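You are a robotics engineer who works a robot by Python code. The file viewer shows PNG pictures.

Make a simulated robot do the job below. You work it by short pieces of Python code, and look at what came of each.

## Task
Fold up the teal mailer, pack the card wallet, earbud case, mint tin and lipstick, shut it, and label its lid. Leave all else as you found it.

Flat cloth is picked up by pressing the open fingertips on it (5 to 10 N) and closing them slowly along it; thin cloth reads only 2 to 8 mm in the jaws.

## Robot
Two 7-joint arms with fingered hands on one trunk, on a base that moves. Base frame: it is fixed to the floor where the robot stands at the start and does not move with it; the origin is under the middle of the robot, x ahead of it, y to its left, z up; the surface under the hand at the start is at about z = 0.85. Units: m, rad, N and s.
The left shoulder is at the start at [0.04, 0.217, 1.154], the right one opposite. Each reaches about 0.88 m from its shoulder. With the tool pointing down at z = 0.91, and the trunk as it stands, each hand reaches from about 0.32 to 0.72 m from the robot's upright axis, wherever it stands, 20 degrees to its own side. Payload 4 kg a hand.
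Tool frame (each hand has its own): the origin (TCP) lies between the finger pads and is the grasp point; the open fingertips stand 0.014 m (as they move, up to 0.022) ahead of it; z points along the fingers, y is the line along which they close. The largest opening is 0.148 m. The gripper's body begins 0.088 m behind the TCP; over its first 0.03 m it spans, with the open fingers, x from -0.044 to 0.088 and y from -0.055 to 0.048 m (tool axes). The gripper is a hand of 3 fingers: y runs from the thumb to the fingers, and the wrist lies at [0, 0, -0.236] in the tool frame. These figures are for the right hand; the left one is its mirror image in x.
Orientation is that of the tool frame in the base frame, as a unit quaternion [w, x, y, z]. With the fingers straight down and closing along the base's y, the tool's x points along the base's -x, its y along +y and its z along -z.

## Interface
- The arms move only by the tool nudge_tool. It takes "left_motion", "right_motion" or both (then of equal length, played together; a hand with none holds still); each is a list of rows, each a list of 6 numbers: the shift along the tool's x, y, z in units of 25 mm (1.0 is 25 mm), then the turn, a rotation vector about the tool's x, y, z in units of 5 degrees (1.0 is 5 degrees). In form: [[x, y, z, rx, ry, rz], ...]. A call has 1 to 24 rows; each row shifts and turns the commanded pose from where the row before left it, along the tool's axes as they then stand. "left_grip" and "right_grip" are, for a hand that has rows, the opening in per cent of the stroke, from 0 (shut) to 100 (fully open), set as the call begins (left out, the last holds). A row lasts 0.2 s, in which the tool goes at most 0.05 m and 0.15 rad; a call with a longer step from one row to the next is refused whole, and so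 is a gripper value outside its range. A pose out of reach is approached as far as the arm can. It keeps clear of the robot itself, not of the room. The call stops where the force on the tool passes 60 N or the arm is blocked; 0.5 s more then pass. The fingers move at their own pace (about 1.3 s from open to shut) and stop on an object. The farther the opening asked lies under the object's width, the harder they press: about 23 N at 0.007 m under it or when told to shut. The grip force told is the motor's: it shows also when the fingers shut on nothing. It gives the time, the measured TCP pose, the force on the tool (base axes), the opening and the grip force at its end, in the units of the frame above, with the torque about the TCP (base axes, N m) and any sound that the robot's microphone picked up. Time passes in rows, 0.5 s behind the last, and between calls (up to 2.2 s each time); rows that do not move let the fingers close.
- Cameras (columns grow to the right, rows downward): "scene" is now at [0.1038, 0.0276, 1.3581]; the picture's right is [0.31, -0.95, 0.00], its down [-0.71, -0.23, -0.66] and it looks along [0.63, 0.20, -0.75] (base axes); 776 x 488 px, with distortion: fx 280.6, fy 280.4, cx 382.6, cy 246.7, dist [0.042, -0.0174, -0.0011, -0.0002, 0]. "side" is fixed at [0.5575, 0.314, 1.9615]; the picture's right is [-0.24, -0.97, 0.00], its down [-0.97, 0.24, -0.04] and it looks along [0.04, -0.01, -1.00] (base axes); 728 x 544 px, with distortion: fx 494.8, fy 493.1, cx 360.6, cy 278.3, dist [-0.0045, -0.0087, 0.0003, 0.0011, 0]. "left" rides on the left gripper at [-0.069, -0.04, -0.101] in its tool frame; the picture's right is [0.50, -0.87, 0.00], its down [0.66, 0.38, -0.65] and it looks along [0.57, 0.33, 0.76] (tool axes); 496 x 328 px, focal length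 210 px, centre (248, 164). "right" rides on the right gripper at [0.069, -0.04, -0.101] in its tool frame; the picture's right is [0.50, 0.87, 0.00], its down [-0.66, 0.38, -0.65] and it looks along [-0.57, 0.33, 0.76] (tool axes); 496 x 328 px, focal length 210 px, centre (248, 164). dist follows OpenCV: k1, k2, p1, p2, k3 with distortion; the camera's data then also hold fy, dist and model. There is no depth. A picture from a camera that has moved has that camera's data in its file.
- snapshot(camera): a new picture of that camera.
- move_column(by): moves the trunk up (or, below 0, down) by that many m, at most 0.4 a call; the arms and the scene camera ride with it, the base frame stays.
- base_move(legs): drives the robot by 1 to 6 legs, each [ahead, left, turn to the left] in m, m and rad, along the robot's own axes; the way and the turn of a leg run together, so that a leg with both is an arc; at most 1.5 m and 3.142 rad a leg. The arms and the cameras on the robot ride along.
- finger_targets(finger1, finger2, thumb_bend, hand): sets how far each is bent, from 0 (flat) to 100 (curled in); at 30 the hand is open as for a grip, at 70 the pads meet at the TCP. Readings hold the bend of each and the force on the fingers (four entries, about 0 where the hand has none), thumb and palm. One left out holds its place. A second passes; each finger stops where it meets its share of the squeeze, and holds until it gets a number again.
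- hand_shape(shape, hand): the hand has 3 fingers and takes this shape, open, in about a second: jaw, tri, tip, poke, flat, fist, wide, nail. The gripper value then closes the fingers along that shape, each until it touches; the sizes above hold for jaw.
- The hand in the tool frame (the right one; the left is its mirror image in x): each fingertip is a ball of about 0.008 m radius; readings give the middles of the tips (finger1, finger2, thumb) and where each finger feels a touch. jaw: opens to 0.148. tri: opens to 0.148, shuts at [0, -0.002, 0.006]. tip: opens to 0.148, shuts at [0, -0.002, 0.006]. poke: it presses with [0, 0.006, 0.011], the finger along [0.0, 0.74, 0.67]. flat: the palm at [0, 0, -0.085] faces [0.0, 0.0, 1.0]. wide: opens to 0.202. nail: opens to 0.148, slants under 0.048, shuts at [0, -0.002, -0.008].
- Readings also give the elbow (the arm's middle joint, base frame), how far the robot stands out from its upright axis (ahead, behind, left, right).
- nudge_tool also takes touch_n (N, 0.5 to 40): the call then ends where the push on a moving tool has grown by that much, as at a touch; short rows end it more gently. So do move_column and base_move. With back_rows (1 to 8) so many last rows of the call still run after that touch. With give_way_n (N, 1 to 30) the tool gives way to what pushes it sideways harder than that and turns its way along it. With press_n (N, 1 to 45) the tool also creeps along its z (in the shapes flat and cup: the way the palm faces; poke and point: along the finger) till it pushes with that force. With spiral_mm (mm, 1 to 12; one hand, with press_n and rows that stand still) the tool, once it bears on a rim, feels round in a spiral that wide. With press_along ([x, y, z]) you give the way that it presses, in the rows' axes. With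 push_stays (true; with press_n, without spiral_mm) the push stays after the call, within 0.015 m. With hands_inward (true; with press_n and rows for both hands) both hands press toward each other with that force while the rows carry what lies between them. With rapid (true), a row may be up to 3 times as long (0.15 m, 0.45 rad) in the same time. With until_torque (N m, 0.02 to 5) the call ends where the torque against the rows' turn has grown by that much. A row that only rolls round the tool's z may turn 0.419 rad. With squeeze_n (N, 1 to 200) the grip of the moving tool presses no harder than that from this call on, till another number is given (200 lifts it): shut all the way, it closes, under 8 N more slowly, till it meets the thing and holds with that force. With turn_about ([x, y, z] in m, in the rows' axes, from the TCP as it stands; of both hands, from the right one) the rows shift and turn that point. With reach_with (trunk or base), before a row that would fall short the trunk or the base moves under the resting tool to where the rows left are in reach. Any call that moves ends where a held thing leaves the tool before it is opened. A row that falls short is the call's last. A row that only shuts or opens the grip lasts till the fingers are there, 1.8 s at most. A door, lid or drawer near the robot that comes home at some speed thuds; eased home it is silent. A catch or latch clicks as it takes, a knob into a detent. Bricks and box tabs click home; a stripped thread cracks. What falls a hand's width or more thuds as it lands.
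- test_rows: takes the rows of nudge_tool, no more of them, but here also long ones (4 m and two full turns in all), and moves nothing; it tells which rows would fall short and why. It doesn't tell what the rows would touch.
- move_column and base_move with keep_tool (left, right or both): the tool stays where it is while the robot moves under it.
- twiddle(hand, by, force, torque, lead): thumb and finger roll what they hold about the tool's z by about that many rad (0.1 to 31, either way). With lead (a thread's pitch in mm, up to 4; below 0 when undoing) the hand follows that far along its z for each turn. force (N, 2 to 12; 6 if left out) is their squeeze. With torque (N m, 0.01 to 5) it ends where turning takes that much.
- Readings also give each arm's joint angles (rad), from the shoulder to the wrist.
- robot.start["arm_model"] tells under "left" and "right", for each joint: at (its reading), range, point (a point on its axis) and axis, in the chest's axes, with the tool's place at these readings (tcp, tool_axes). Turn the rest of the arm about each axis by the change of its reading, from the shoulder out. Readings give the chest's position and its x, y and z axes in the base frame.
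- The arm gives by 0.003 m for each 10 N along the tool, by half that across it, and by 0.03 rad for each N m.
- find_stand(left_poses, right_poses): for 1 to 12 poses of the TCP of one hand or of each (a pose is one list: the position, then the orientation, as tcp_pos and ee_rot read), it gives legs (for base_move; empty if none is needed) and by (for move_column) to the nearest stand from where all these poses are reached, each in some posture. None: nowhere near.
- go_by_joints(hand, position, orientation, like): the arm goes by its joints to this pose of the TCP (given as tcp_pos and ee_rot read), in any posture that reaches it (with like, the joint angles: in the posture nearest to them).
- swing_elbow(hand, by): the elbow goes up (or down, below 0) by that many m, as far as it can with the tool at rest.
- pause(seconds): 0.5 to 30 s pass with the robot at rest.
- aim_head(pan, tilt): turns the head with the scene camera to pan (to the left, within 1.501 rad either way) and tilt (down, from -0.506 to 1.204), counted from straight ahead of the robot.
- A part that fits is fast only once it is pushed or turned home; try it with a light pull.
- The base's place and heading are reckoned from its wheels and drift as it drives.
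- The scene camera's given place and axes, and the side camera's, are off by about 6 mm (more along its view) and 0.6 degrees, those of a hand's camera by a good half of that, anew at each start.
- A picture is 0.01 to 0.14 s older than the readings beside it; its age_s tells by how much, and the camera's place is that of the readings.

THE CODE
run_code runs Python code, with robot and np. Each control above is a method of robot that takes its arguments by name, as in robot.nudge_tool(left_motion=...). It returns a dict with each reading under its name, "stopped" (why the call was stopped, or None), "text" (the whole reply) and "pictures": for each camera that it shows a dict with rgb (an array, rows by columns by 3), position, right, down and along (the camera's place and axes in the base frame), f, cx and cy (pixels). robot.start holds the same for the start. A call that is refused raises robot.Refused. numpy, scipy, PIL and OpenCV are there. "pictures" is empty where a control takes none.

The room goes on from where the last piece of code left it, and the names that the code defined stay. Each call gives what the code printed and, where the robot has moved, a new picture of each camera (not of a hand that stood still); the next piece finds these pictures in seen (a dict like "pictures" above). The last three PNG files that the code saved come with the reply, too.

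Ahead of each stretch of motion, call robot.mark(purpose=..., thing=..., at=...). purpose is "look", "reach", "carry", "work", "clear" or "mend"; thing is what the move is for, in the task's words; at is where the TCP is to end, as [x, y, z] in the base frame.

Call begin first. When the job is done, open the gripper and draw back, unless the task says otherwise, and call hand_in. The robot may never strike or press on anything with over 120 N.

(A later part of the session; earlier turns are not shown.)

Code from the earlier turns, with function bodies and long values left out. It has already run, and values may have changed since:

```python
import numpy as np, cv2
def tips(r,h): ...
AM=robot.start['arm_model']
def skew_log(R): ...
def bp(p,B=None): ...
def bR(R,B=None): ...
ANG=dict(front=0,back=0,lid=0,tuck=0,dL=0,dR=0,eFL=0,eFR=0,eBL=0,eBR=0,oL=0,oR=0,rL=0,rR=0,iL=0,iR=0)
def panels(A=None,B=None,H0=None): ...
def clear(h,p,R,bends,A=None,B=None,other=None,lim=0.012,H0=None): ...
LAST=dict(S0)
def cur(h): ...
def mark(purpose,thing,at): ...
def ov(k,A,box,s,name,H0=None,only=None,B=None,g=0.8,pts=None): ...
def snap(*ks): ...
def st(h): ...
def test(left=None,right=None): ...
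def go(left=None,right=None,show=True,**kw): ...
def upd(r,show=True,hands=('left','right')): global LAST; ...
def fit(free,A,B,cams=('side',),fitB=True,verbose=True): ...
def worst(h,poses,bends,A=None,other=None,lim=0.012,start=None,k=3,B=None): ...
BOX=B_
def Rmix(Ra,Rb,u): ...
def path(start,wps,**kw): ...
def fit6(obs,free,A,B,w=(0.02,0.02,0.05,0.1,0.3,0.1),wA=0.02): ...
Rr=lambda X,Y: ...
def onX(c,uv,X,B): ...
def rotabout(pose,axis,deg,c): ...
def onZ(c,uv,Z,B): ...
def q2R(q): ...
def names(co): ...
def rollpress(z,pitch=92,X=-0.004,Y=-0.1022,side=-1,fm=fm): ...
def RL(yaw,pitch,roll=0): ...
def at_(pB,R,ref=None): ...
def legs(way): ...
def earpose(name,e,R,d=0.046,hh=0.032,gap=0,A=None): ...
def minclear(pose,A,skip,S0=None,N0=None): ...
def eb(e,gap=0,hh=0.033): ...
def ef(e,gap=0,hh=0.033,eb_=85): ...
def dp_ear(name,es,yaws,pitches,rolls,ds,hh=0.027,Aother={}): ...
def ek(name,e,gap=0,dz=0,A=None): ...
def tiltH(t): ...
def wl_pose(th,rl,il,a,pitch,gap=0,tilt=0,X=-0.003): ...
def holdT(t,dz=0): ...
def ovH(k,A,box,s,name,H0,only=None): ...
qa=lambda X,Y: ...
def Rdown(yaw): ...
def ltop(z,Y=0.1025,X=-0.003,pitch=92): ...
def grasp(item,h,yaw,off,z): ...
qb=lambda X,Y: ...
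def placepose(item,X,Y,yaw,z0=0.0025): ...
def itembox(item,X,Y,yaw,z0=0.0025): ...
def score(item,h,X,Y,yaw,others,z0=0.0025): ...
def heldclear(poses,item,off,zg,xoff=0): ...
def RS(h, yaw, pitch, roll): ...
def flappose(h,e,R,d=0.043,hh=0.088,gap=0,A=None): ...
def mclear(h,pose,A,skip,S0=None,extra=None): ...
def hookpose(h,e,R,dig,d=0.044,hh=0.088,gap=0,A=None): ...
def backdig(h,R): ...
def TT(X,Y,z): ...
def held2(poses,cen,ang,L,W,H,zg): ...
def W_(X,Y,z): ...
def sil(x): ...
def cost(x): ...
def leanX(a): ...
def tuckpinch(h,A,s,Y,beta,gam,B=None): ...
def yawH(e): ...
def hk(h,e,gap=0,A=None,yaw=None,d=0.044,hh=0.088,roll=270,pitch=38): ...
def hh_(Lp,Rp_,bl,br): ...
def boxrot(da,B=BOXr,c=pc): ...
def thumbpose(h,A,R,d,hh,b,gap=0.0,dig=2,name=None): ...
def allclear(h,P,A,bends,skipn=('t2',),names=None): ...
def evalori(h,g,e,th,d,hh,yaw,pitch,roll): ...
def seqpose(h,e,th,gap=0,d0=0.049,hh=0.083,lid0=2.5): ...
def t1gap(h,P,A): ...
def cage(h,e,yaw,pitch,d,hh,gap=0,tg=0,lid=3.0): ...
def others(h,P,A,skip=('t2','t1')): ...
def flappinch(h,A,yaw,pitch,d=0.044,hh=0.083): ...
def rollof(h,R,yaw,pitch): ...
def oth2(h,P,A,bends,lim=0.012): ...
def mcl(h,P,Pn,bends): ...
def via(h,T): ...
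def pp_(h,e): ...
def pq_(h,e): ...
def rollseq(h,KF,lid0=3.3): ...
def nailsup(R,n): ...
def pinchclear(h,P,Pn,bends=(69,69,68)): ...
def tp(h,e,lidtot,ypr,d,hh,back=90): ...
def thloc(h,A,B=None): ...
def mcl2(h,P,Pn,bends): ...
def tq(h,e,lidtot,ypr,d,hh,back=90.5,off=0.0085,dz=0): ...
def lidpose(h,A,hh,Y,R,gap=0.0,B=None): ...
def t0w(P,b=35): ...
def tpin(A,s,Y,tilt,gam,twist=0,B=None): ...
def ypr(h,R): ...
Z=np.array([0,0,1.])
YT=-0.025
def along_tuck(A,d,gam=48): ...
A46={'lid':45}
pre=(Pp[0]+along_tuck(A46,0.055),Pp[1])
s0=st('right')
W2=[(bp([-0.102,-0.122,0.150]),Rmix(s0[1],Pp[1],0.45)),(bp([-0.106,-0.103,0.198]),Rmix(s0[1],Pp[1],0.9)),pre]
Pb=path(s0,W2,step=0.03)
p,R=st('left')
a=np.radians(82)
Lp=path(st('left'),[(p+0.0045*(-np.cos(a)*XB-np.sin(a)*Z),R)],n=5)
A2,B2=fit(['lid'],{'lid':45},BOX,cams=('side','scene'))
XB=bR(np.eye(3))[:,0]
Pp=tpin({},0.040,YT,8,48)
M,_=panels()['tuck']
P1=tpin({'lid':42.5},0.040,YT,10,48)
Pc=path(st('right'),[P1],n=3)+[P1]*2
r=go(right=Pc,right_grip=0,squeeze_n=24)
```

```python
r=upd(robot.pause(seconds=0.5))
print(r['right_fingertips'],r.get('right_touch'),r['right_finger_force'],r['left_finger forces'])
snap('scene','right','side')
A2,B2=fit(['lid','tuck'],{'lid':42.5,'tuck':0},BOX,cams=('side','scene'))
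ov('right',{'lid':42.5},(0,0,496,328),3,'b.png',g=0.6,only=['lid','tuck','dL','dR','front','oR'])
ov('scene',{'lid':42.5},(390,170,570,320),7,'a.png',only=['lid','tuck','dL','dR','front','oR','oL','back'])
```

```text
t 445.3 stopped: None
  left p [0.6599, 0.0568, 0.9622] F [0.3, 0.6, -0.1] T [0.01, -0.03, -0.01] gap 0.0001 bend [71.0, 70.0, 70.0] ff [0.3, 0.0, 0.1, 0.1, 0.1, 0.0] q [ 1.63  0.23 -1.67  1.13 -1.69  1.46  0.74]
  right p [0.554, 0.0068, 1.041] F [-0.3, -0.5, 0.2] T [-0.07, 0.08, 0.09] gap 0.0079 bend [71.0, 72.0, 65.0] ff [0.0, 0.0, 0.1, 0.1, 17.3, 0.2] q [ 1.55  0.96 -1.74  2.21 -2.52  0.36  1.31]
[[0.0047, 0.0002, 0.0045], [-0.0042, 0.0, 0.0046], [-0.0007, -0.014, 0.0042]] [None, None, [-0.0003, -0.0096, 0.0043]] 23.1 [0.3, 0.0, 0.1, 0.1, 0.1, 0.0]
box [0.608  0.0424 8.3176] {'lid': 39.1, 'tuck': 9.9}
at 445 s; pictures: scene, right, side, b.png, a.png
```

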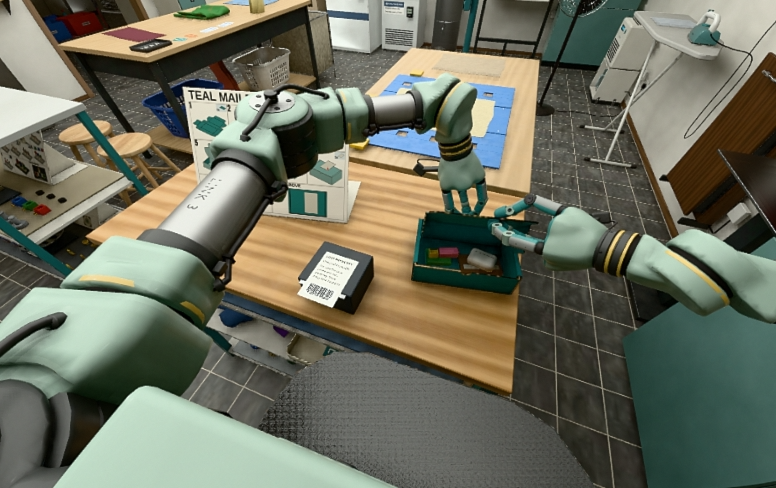

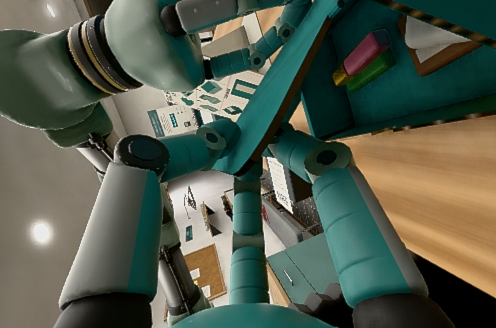

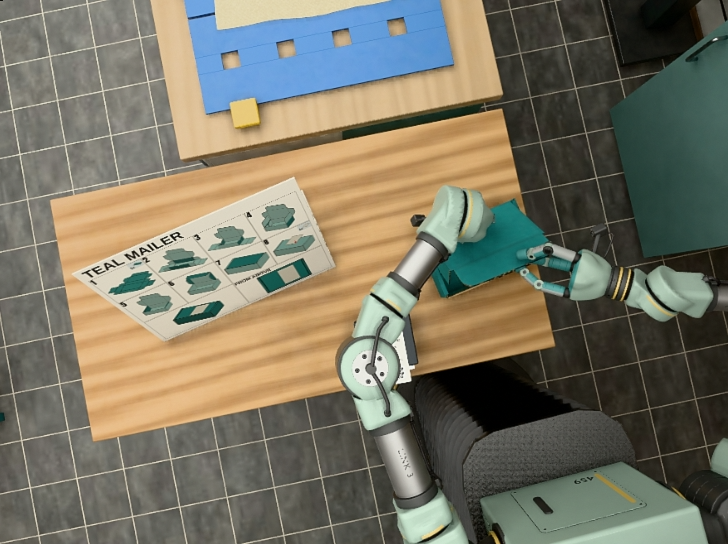

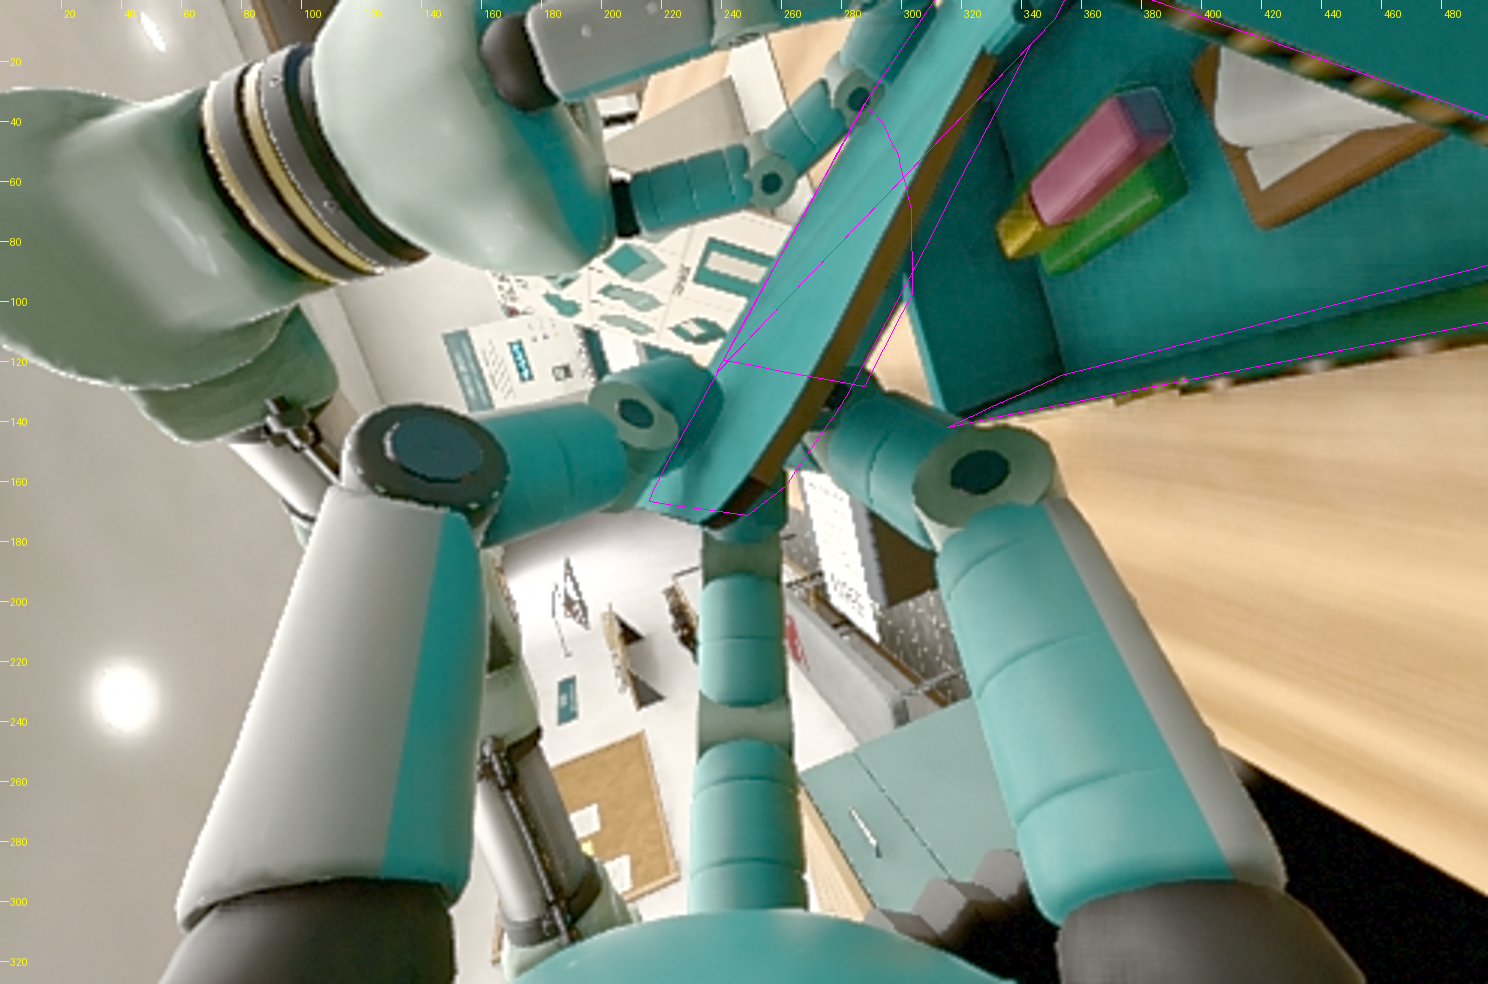

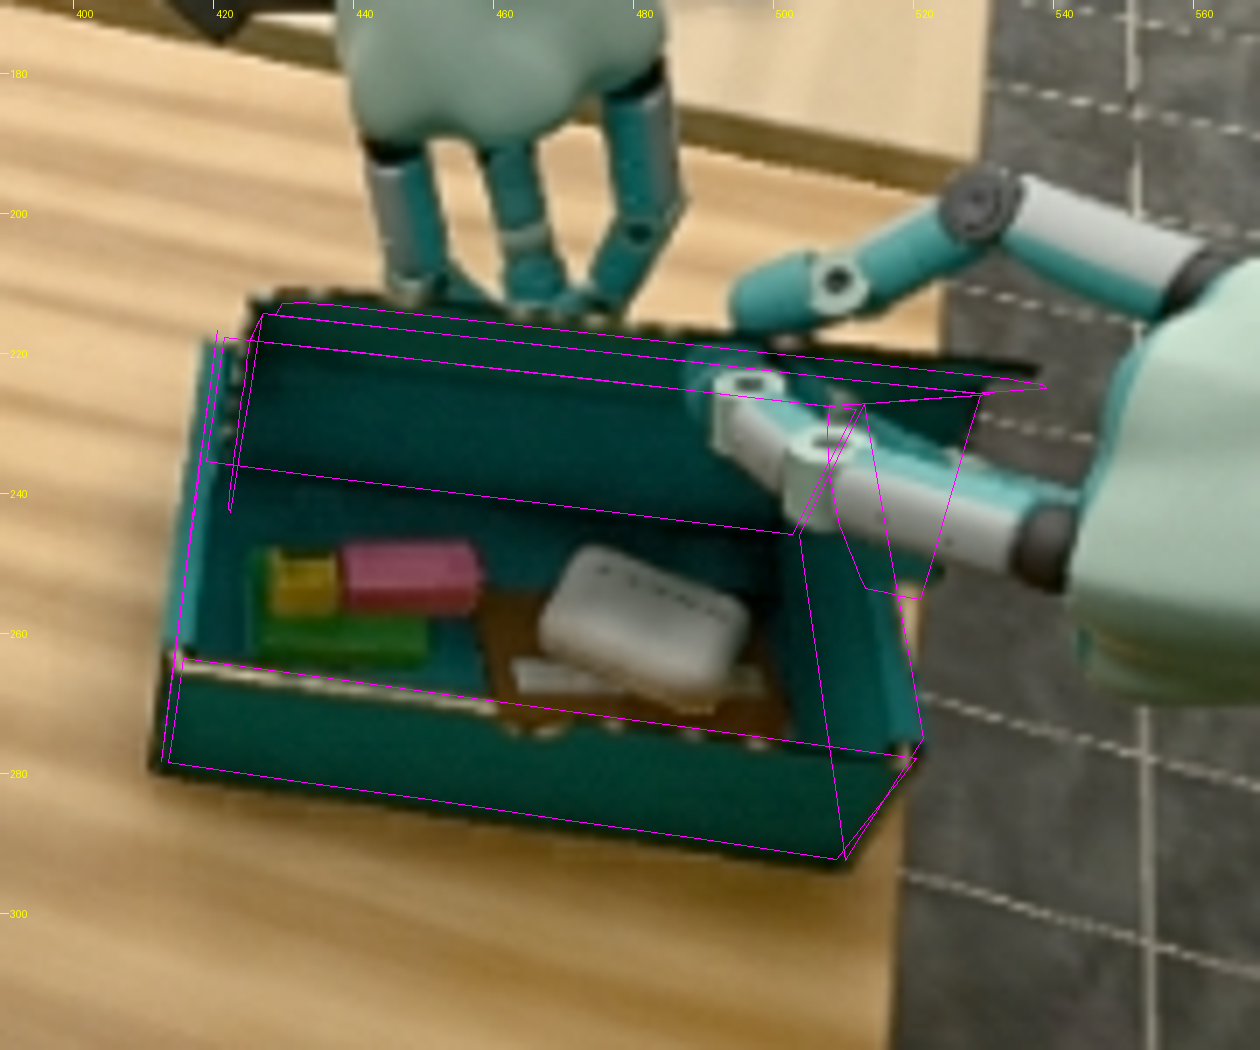

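```python
PC=np.array([0,-0.0065,0.0045])
M,_=panels({'lid':41.3,'tuck':1.5})['tuck']; p,R=cur('right'); loc=M[:3,:3].T@(p+R@PC-M[:3,3]); print(np.round(loc,4))
p,R=st('right'); loc=M[:3,:3].T@(p+R@PC-M[:3,3]); print(np.round(loc,4))
S_,Y_=float(loc[0]),float(loc[1])
def tp2(lid,tk,tl,gam=48,s=None,B=None):
    A={'lid':lid,'tuck':tk}; _,R=tpin(A,0.04,Y_,tl,gam,B=B); M,_=panels(A,B)['tuck']
    return (M[:3,3]+M[:3,0]*(s or S_)+M[:3,1]*Y_-R@PC,R)
K1=[(42.5,3,15),(44,5,22),(45,9,26),(45.5,16,24),(46,25,17)]
W=[tp2(*k) for k in K1]
Pr=path(st('right'),W,step=0.008,rstep=0.06)
Ml=panels({'lid':43.5})['lid'][0]; p,R=st('left'); Lp=path(st('left'),[(p+Ml[:3,2]*0.003,R)],n=max(3,len(Pr)-2))
print(len(Pr),test(Lp,Pr))
for k,w in zip(K1,W): print(k,clear('right',*w,[71,72,65],{'lid':k[0],'tuck':k[1]},lim=0.008))
```

```text
[ 0.0412 -0.0243  0.0003]
[ 0.0402 -0.0261 -0.0003]
14 True
(42.5, 3, 15) {'t0-tuck': 0, 't1-tuck': 0, 't2-tuck': 1, 'f2-tuck': 2, 'f0-tuck': 5, 'f1-tuck': 5}
(44, 5, 22) {'f2-tuck': 0, 't0-tuck': 0, 't1-tuck': 0, 't2-tuck': 1, 'f0-tuck': 5, 'f1-tuck': 5}
(45, 9, 26) {'f2-tuck': -2, 't0-tuck': -1, 't1-tuck': -1, 't2-tuck': 1, 'f0-tuck': 5, 'f1-tuck': 5}
(45.5, 16, 24) {'f2-tuck': -1, 't0-tuck': -1, 't1-tuck': -1, 't2-tuck': 1, 'f0-tuck': 5, 'f1-tuck': 5}
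(46, 25, 17) {'t0-tuck': 0, 't1-tuck': 0, 'f2-tuck': 1, 't2-tuck': 1, 'f0-tuck': 5, 'f1-tuck': 5}
at 445 s; pictures: scene, side
```

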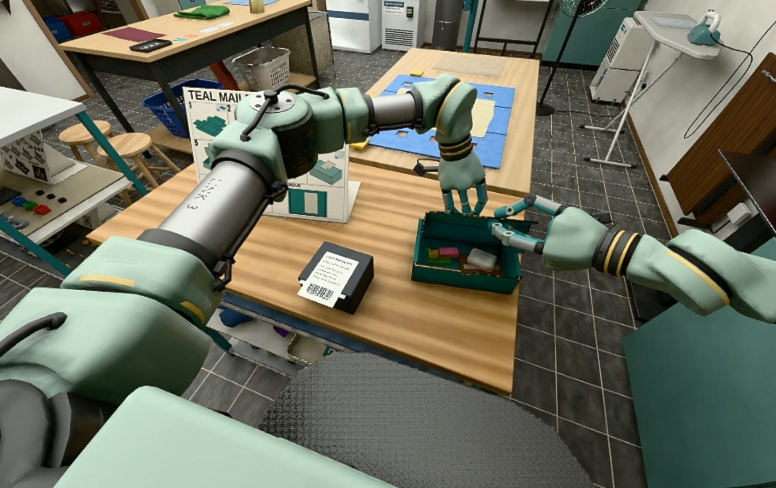

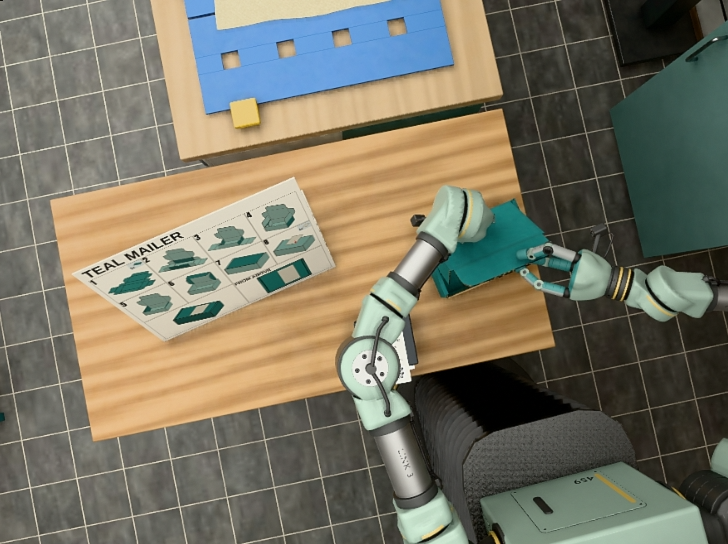

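```python
mark('work','teal mailer tuck flap',W[-1][0])
r=go(left=Lp,right=Pr)
print(r['right_fingertips'],r.get('right_touch'),r['right_finger_force'],r['left_finger forces'])
snap('scene','right','side')
A2,B2=fit(['lid','tuck'],{'lid':46,'tuck':22},BOX,cams=('side','scene'))
A3={'lid':46,'tuck':25}
ov('right',A3,(0,0,496,328),3,'b.png',g=0.6,only=['lid','tuck','dL','dR','front','oR'])
ov('scene',A3,(390,170,570,320),7,'a.png',only=['lid','tuck','dL','dR','front','oR','oL','back'])
ov('side',A3,(410,180,580,310),7,'c.png',only=['lid','tuck','dL','dR','front','oR','oL'])
```

```text
t 448.6 stopped: None
  left p [0.6566, 0.0561, 0.9589] F [-0.4, -0.4, 0.0] T [-0.03, 0.02, -0.02] gap 0.0001 bend [71.0, 70.0, 70.0] ff [0.1, 0.0, 0.0, 0.1, 0.0, 0.1] q [ 1.63  0.24 -1.67  1.14 -1.69  1.46  0.75]
  right p [0.5395, 0.0054, 1.0133] F [-1.7, 0.7, 1.8] T [-0.21, 0.16, 0.0] gap 0.0076 bend [71.0, 71.0, 65.0] ff [0.1, 0.1, 0.0, 0.0, 19.7, 0.0] q [ 0.46  0.82 -0.8   2.2  -2.79  0.19  0.68]
   left miss mm [-0.4 -1.4 -0. ] deg [-0.1  0.   0.1] elbow [0.4471, 0.3361, 1.1994]
   right miss mm [-0.7  2.   0.6] deg [-0.1  0.4 -0.3] elbow [0.2345, -0.4079, 0.9499]
[[0.0053, 0.0004, 0.0049], [-0.0044, -0.0001, 0.0042], [-0.0001, -0.0161, 0.0053]] [None, None, [-0.0016, -0.0119, 0.0029]] 23.1 [0.1, 0.0, 0.0, 0.1, 0.0, 0.1]
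box [0.6103 0.0378 4.5725] {'lid': 46.5, 'tuck': 18.7}
at 449 s; pictures: scene, right, side, b.png, a.png, c.png
```

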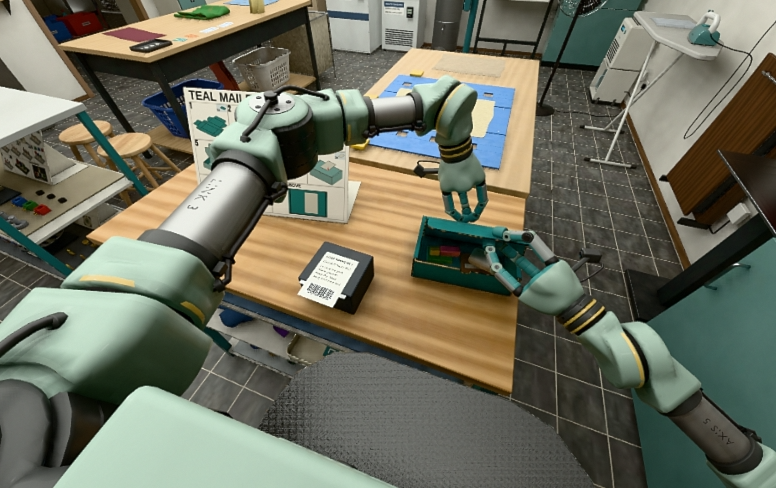

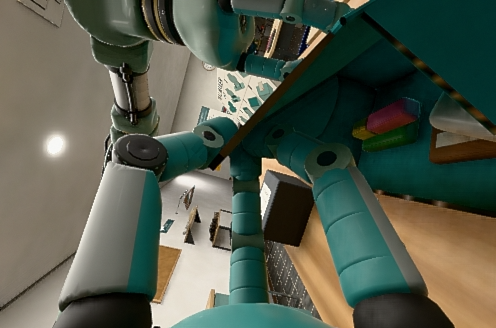

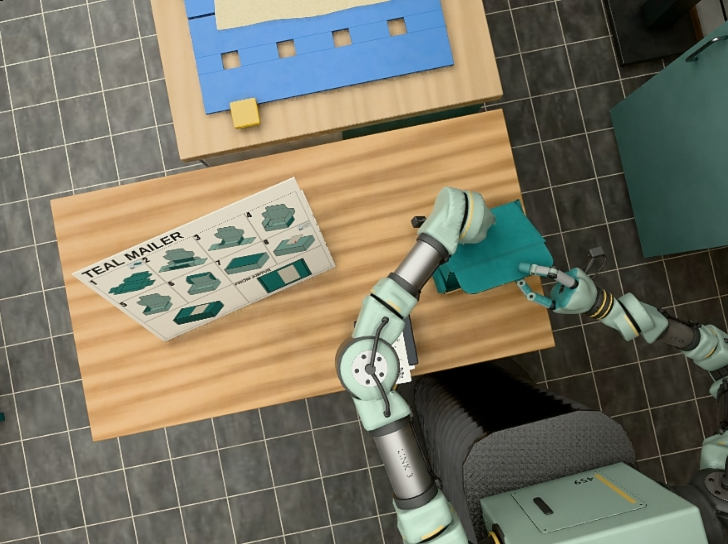

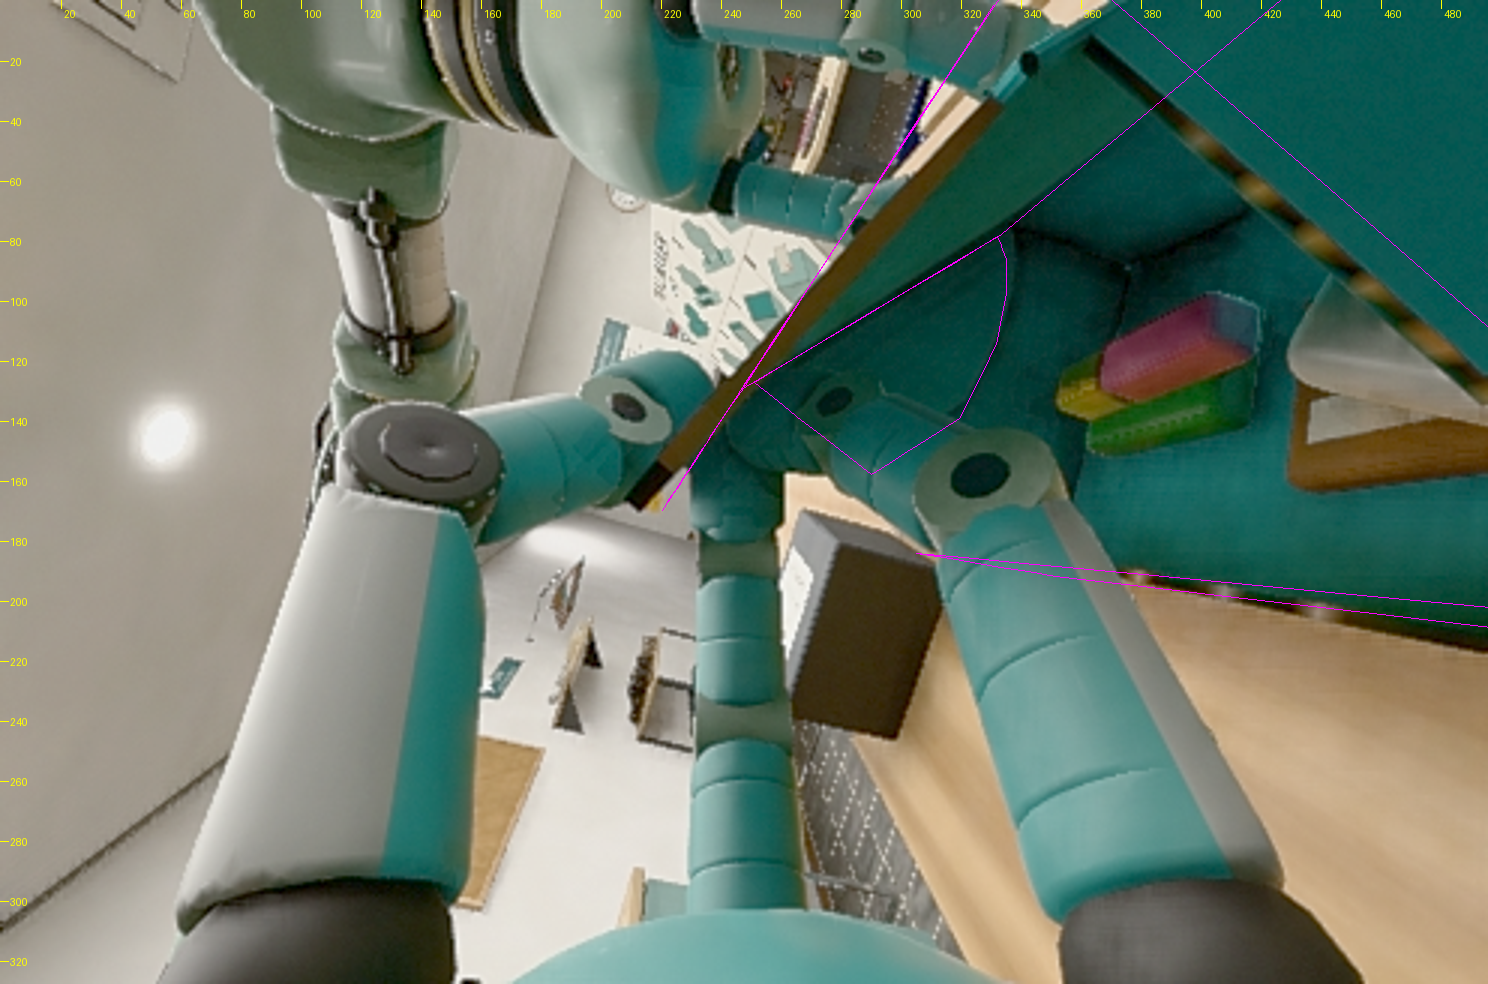

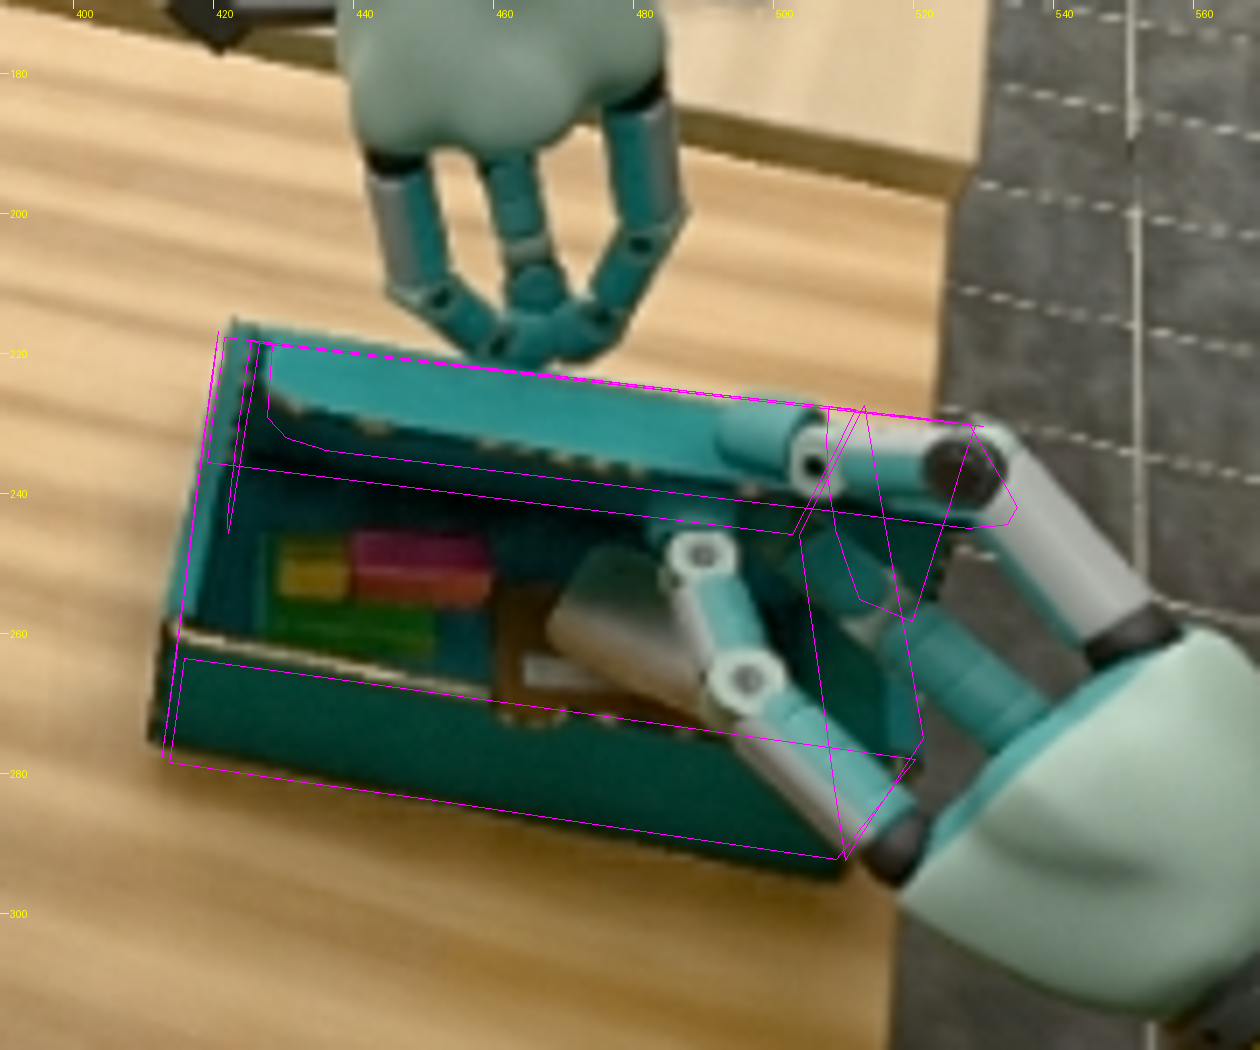

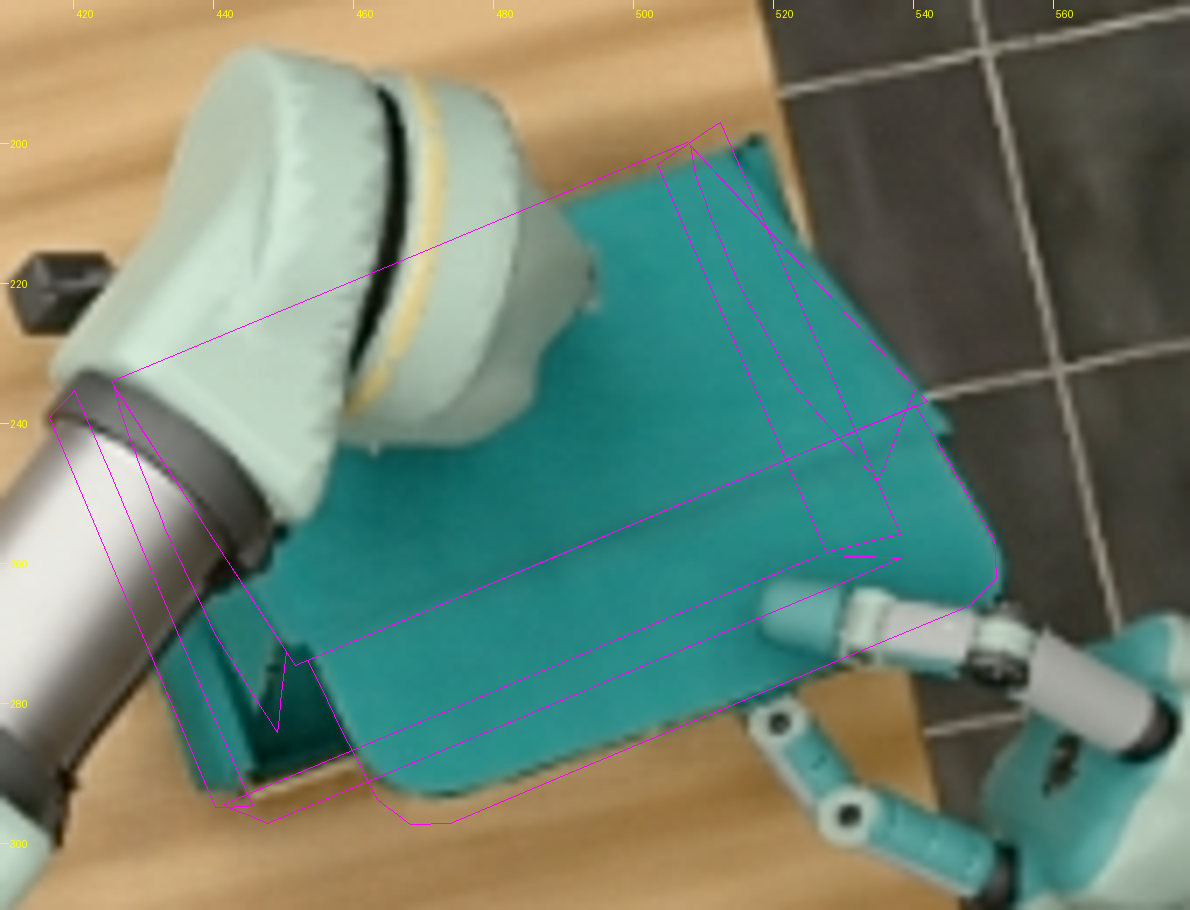

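```python
A2,B2=fit(['lid','tuck'],{'lid':46.5,'tuck':18.7},[0.6103,0.0378,4.6],cams=('side','scene'))
ov('right',A2,(0,0,496,328),3,'b.png',B=B2,g=0.6,only=['lid','tuck','dL','dR','front','oR'])
ov('scene',A2,(390,170,570,320),7,'a.png',B=B2,only=['lid','tuck','dL','dR','front','oR','oL','back'])
ov('side',A2,(410,180,580,310),7,'c.png',B=B2,only=['lid','tuck','dL','dR','front','oR','oL'])
from scipy.optimize import least_squares
def relpinch(A,B):
    M,_=panels(A,B)['tuck']; p,R=cur('right'); T=np.array(LAST['right_fingertips']); c=p+R@((T[0]+T[1])/4+T[2]/2)
    loc=M[:3,:3].T@(c-M[:3,3])
    o=least_squares(lambda x:skew_log(tpin(A,0.04,0,x[0],x[1],x[2],B)[1].T@R),[10,48,0])
    return np.round(loc,4),np.round(o.x,1)
print(relpinch(A2,B2))
print(clear('left',*cur('left'),LAST['left_bend'],A2,B2,lim=0.02))
print(AM['right']['range'])
```

```text
box [0.6103 0.0376 4.6382] {'lid': 46.5, 'tuck': 18.7}
(array([ 0.0391, -0.0244,  0.0005]), array([19.3, 53.5,  5.4]))
{'f0-lid': 1, 't0-lid': 1, 't1-lid': 6, 't2-lid': 10, 'f1-lid': 11, 'f2-lid': 17}
[[-1.15192, 2.96706], [-0.40143, 2.56563], [-2.56563, 2.56563], [0.03491, 2.51327], [-2.86234, 2.86234], [-2.86234, 2.86234], [-3.00197, 3.00197]]
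at 449 s; pictures: b.png, a.png, c.png
```

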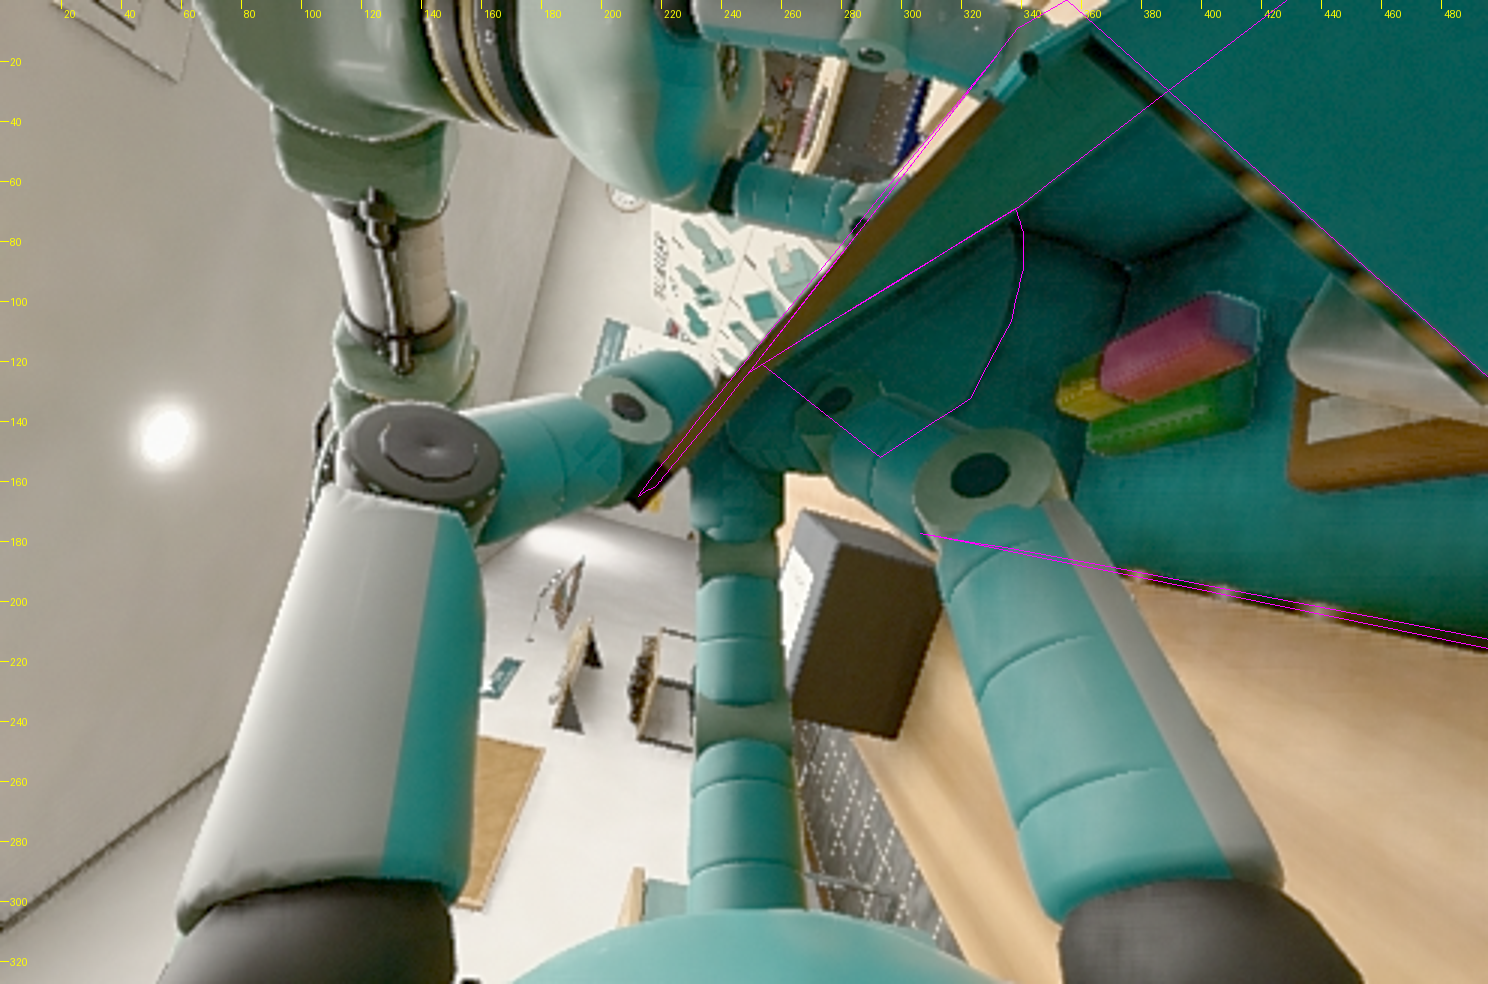

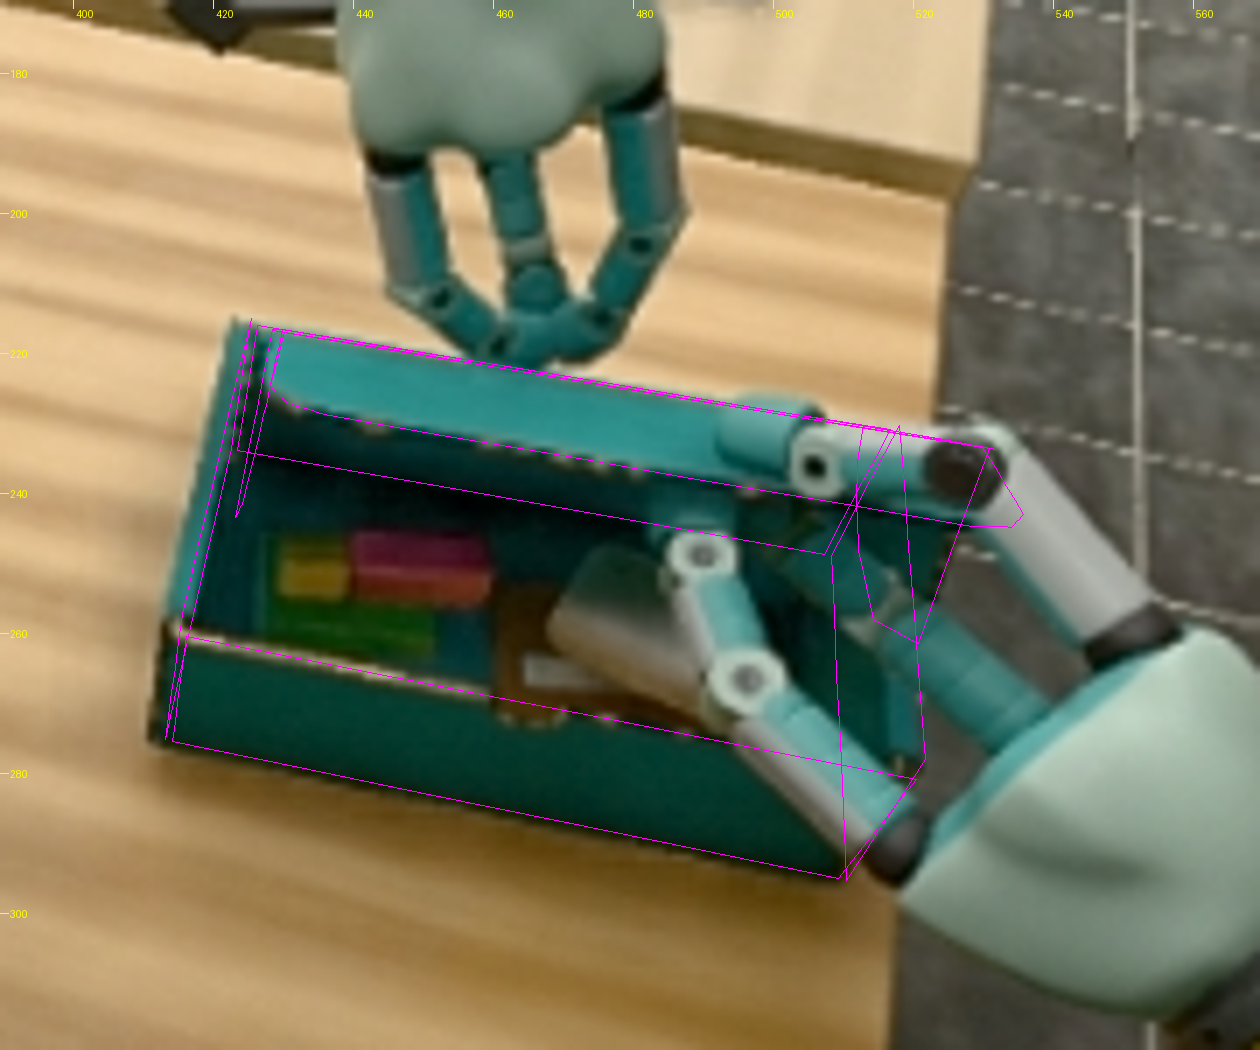

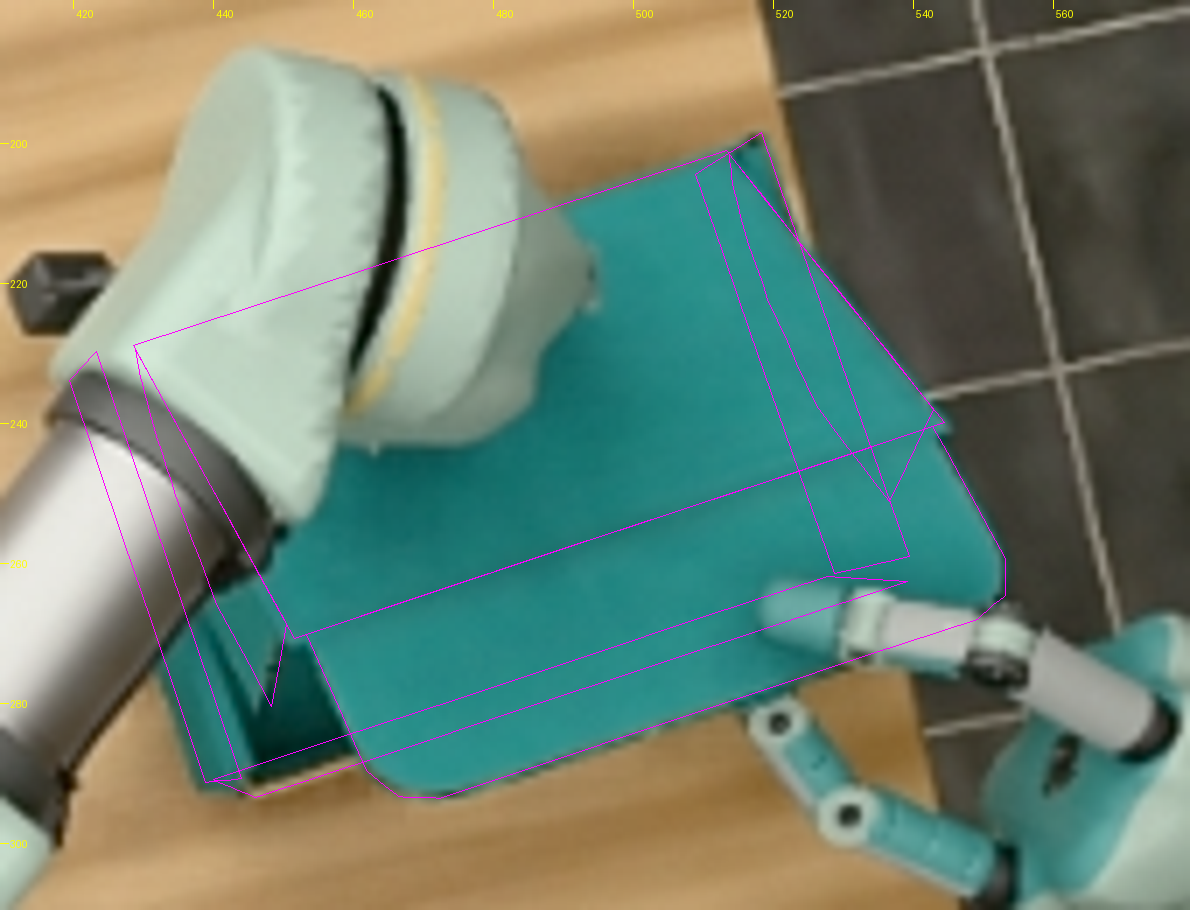

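```python
BOX[:]=[0.6103,0.0376,4.9]; ANG['lid']=46.5; ANG['tuck']=18.7
XB=bR(np.eye(3))[:,0]; YB=bR(np.eye(3))[:,1]
PC=np.array([0,-0.0078,0.0049]); S_,Y_=0.039,-0.0244
def tp2(lid,tk,tl,gam=53,tw=5,s=None,B=None):
    A={'lid':lid,'tuck':tk}; _,R=tpin(A,0.04,Y_,tl,gam,tw,B=B); M,_=panels(A,B)['tuck']
    return (M[:3,3]+M[:3,0]*(s or S_)+M[:3,1]*Y_-R@PC,R)
w0=tp2(46.5,18.7,19.3,53.3,5.4); s0=st('right'); print(np.round(1000*(w0[0]-s0[0]),1),np.round(np.degrees(skew_log(w0[1]@s0[1].T)),1))
for KK in ([(46.5,30,16),(46.5,42,12),(46.5,54,7),(46.5,66,1),(46.5,78,-7)],[(46.5,30,13),(46.5,42,6),(46.5,54,-2),(46.5,66,-11),(46.5,78,-20)]):
  for gam in (53,):
    W=[tp2(*k,gam=gam) for k in KK]
    Pr=path(s0,W,step=0.012,rstep=0.09); print(gam,len(Pr),test(right=Pr))
    for k,w in zip(KK,W):
        c=clear('right',*w,[71,72,65],{'lid':k[0],'tuck':k[1]},lim=0.025); print('  ',k,ypr('right',w[1]),np.round(w[0]-0.236*w[1][:,2],3),{a:b for a,b in c.items() if not a.endswith('-tuck') or a[0] not in 'tf'})
```

```text
[0.1 1.4 0.7] [-0.2  0.4 -0.2]
53 12 True
   (46.5, 30, 16) (39, -9, 185) [ 0.408 -0.189  0.971] {'f0-lid': 24, 't0-lid': 24}
   (46.5, 42, 12) (37, -12, 175) [ 0.417 -0.191  0.949] {'f0-dR': 18, 'f0-lid': 24, 't0-lid': 24}
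   (46.5, 54, 7) (35, -14, 165) [ 0.427 -0.194  0.932] {'f0-dR': 12, 'f0-lid': 25, 't0-lid': 25}
   (46.5, 66, 1) (34, -15, 155) [ 0.434 -0.195  0.921] {'f0-dR': 6, 'palm-front': 18, 'palm-eFR': 19, 'palm-oR': 22, 'palm-rR': 24}
   (46.5, 78, -7) (35, -15, 146) [ 0.436 -0.195  0.916] {'f0-dR': 3, 'palm-front': 12, 'f1-front': 13, 'palm-eFR': 13, 'palm-oR': 17, 'palm-rR': 19, 'palm-iR': 22}
53 11 True
   (46.5, 30, 13) (39, -6, 185) [ 0.409 -0.191  0.983] {'f0-lid': 24, 't0-lid': 24}
   (46.5, 42, 6) (37, -6, 175) [ 0.415 -0.195  0.974] {'f0-dR': 20, 'f0-lid': 25, 't0-lid': 25}
   (46.5, 54, -2) (37, -5, 165) [ 0.417 -0.197  0.969] {'f0-dR': 16}
   (46.5, 66, -11) (38, -4, 156) [ 0.415 -0.195  0.968] {'f0-dR': 13}
   (46.5, 78, -20) (41, -3, 147) [ 0.409 -0.188  0.964] {'f0-dR': 12, 'f1-front': 23}
at 449 s; pictures: scene, side
```

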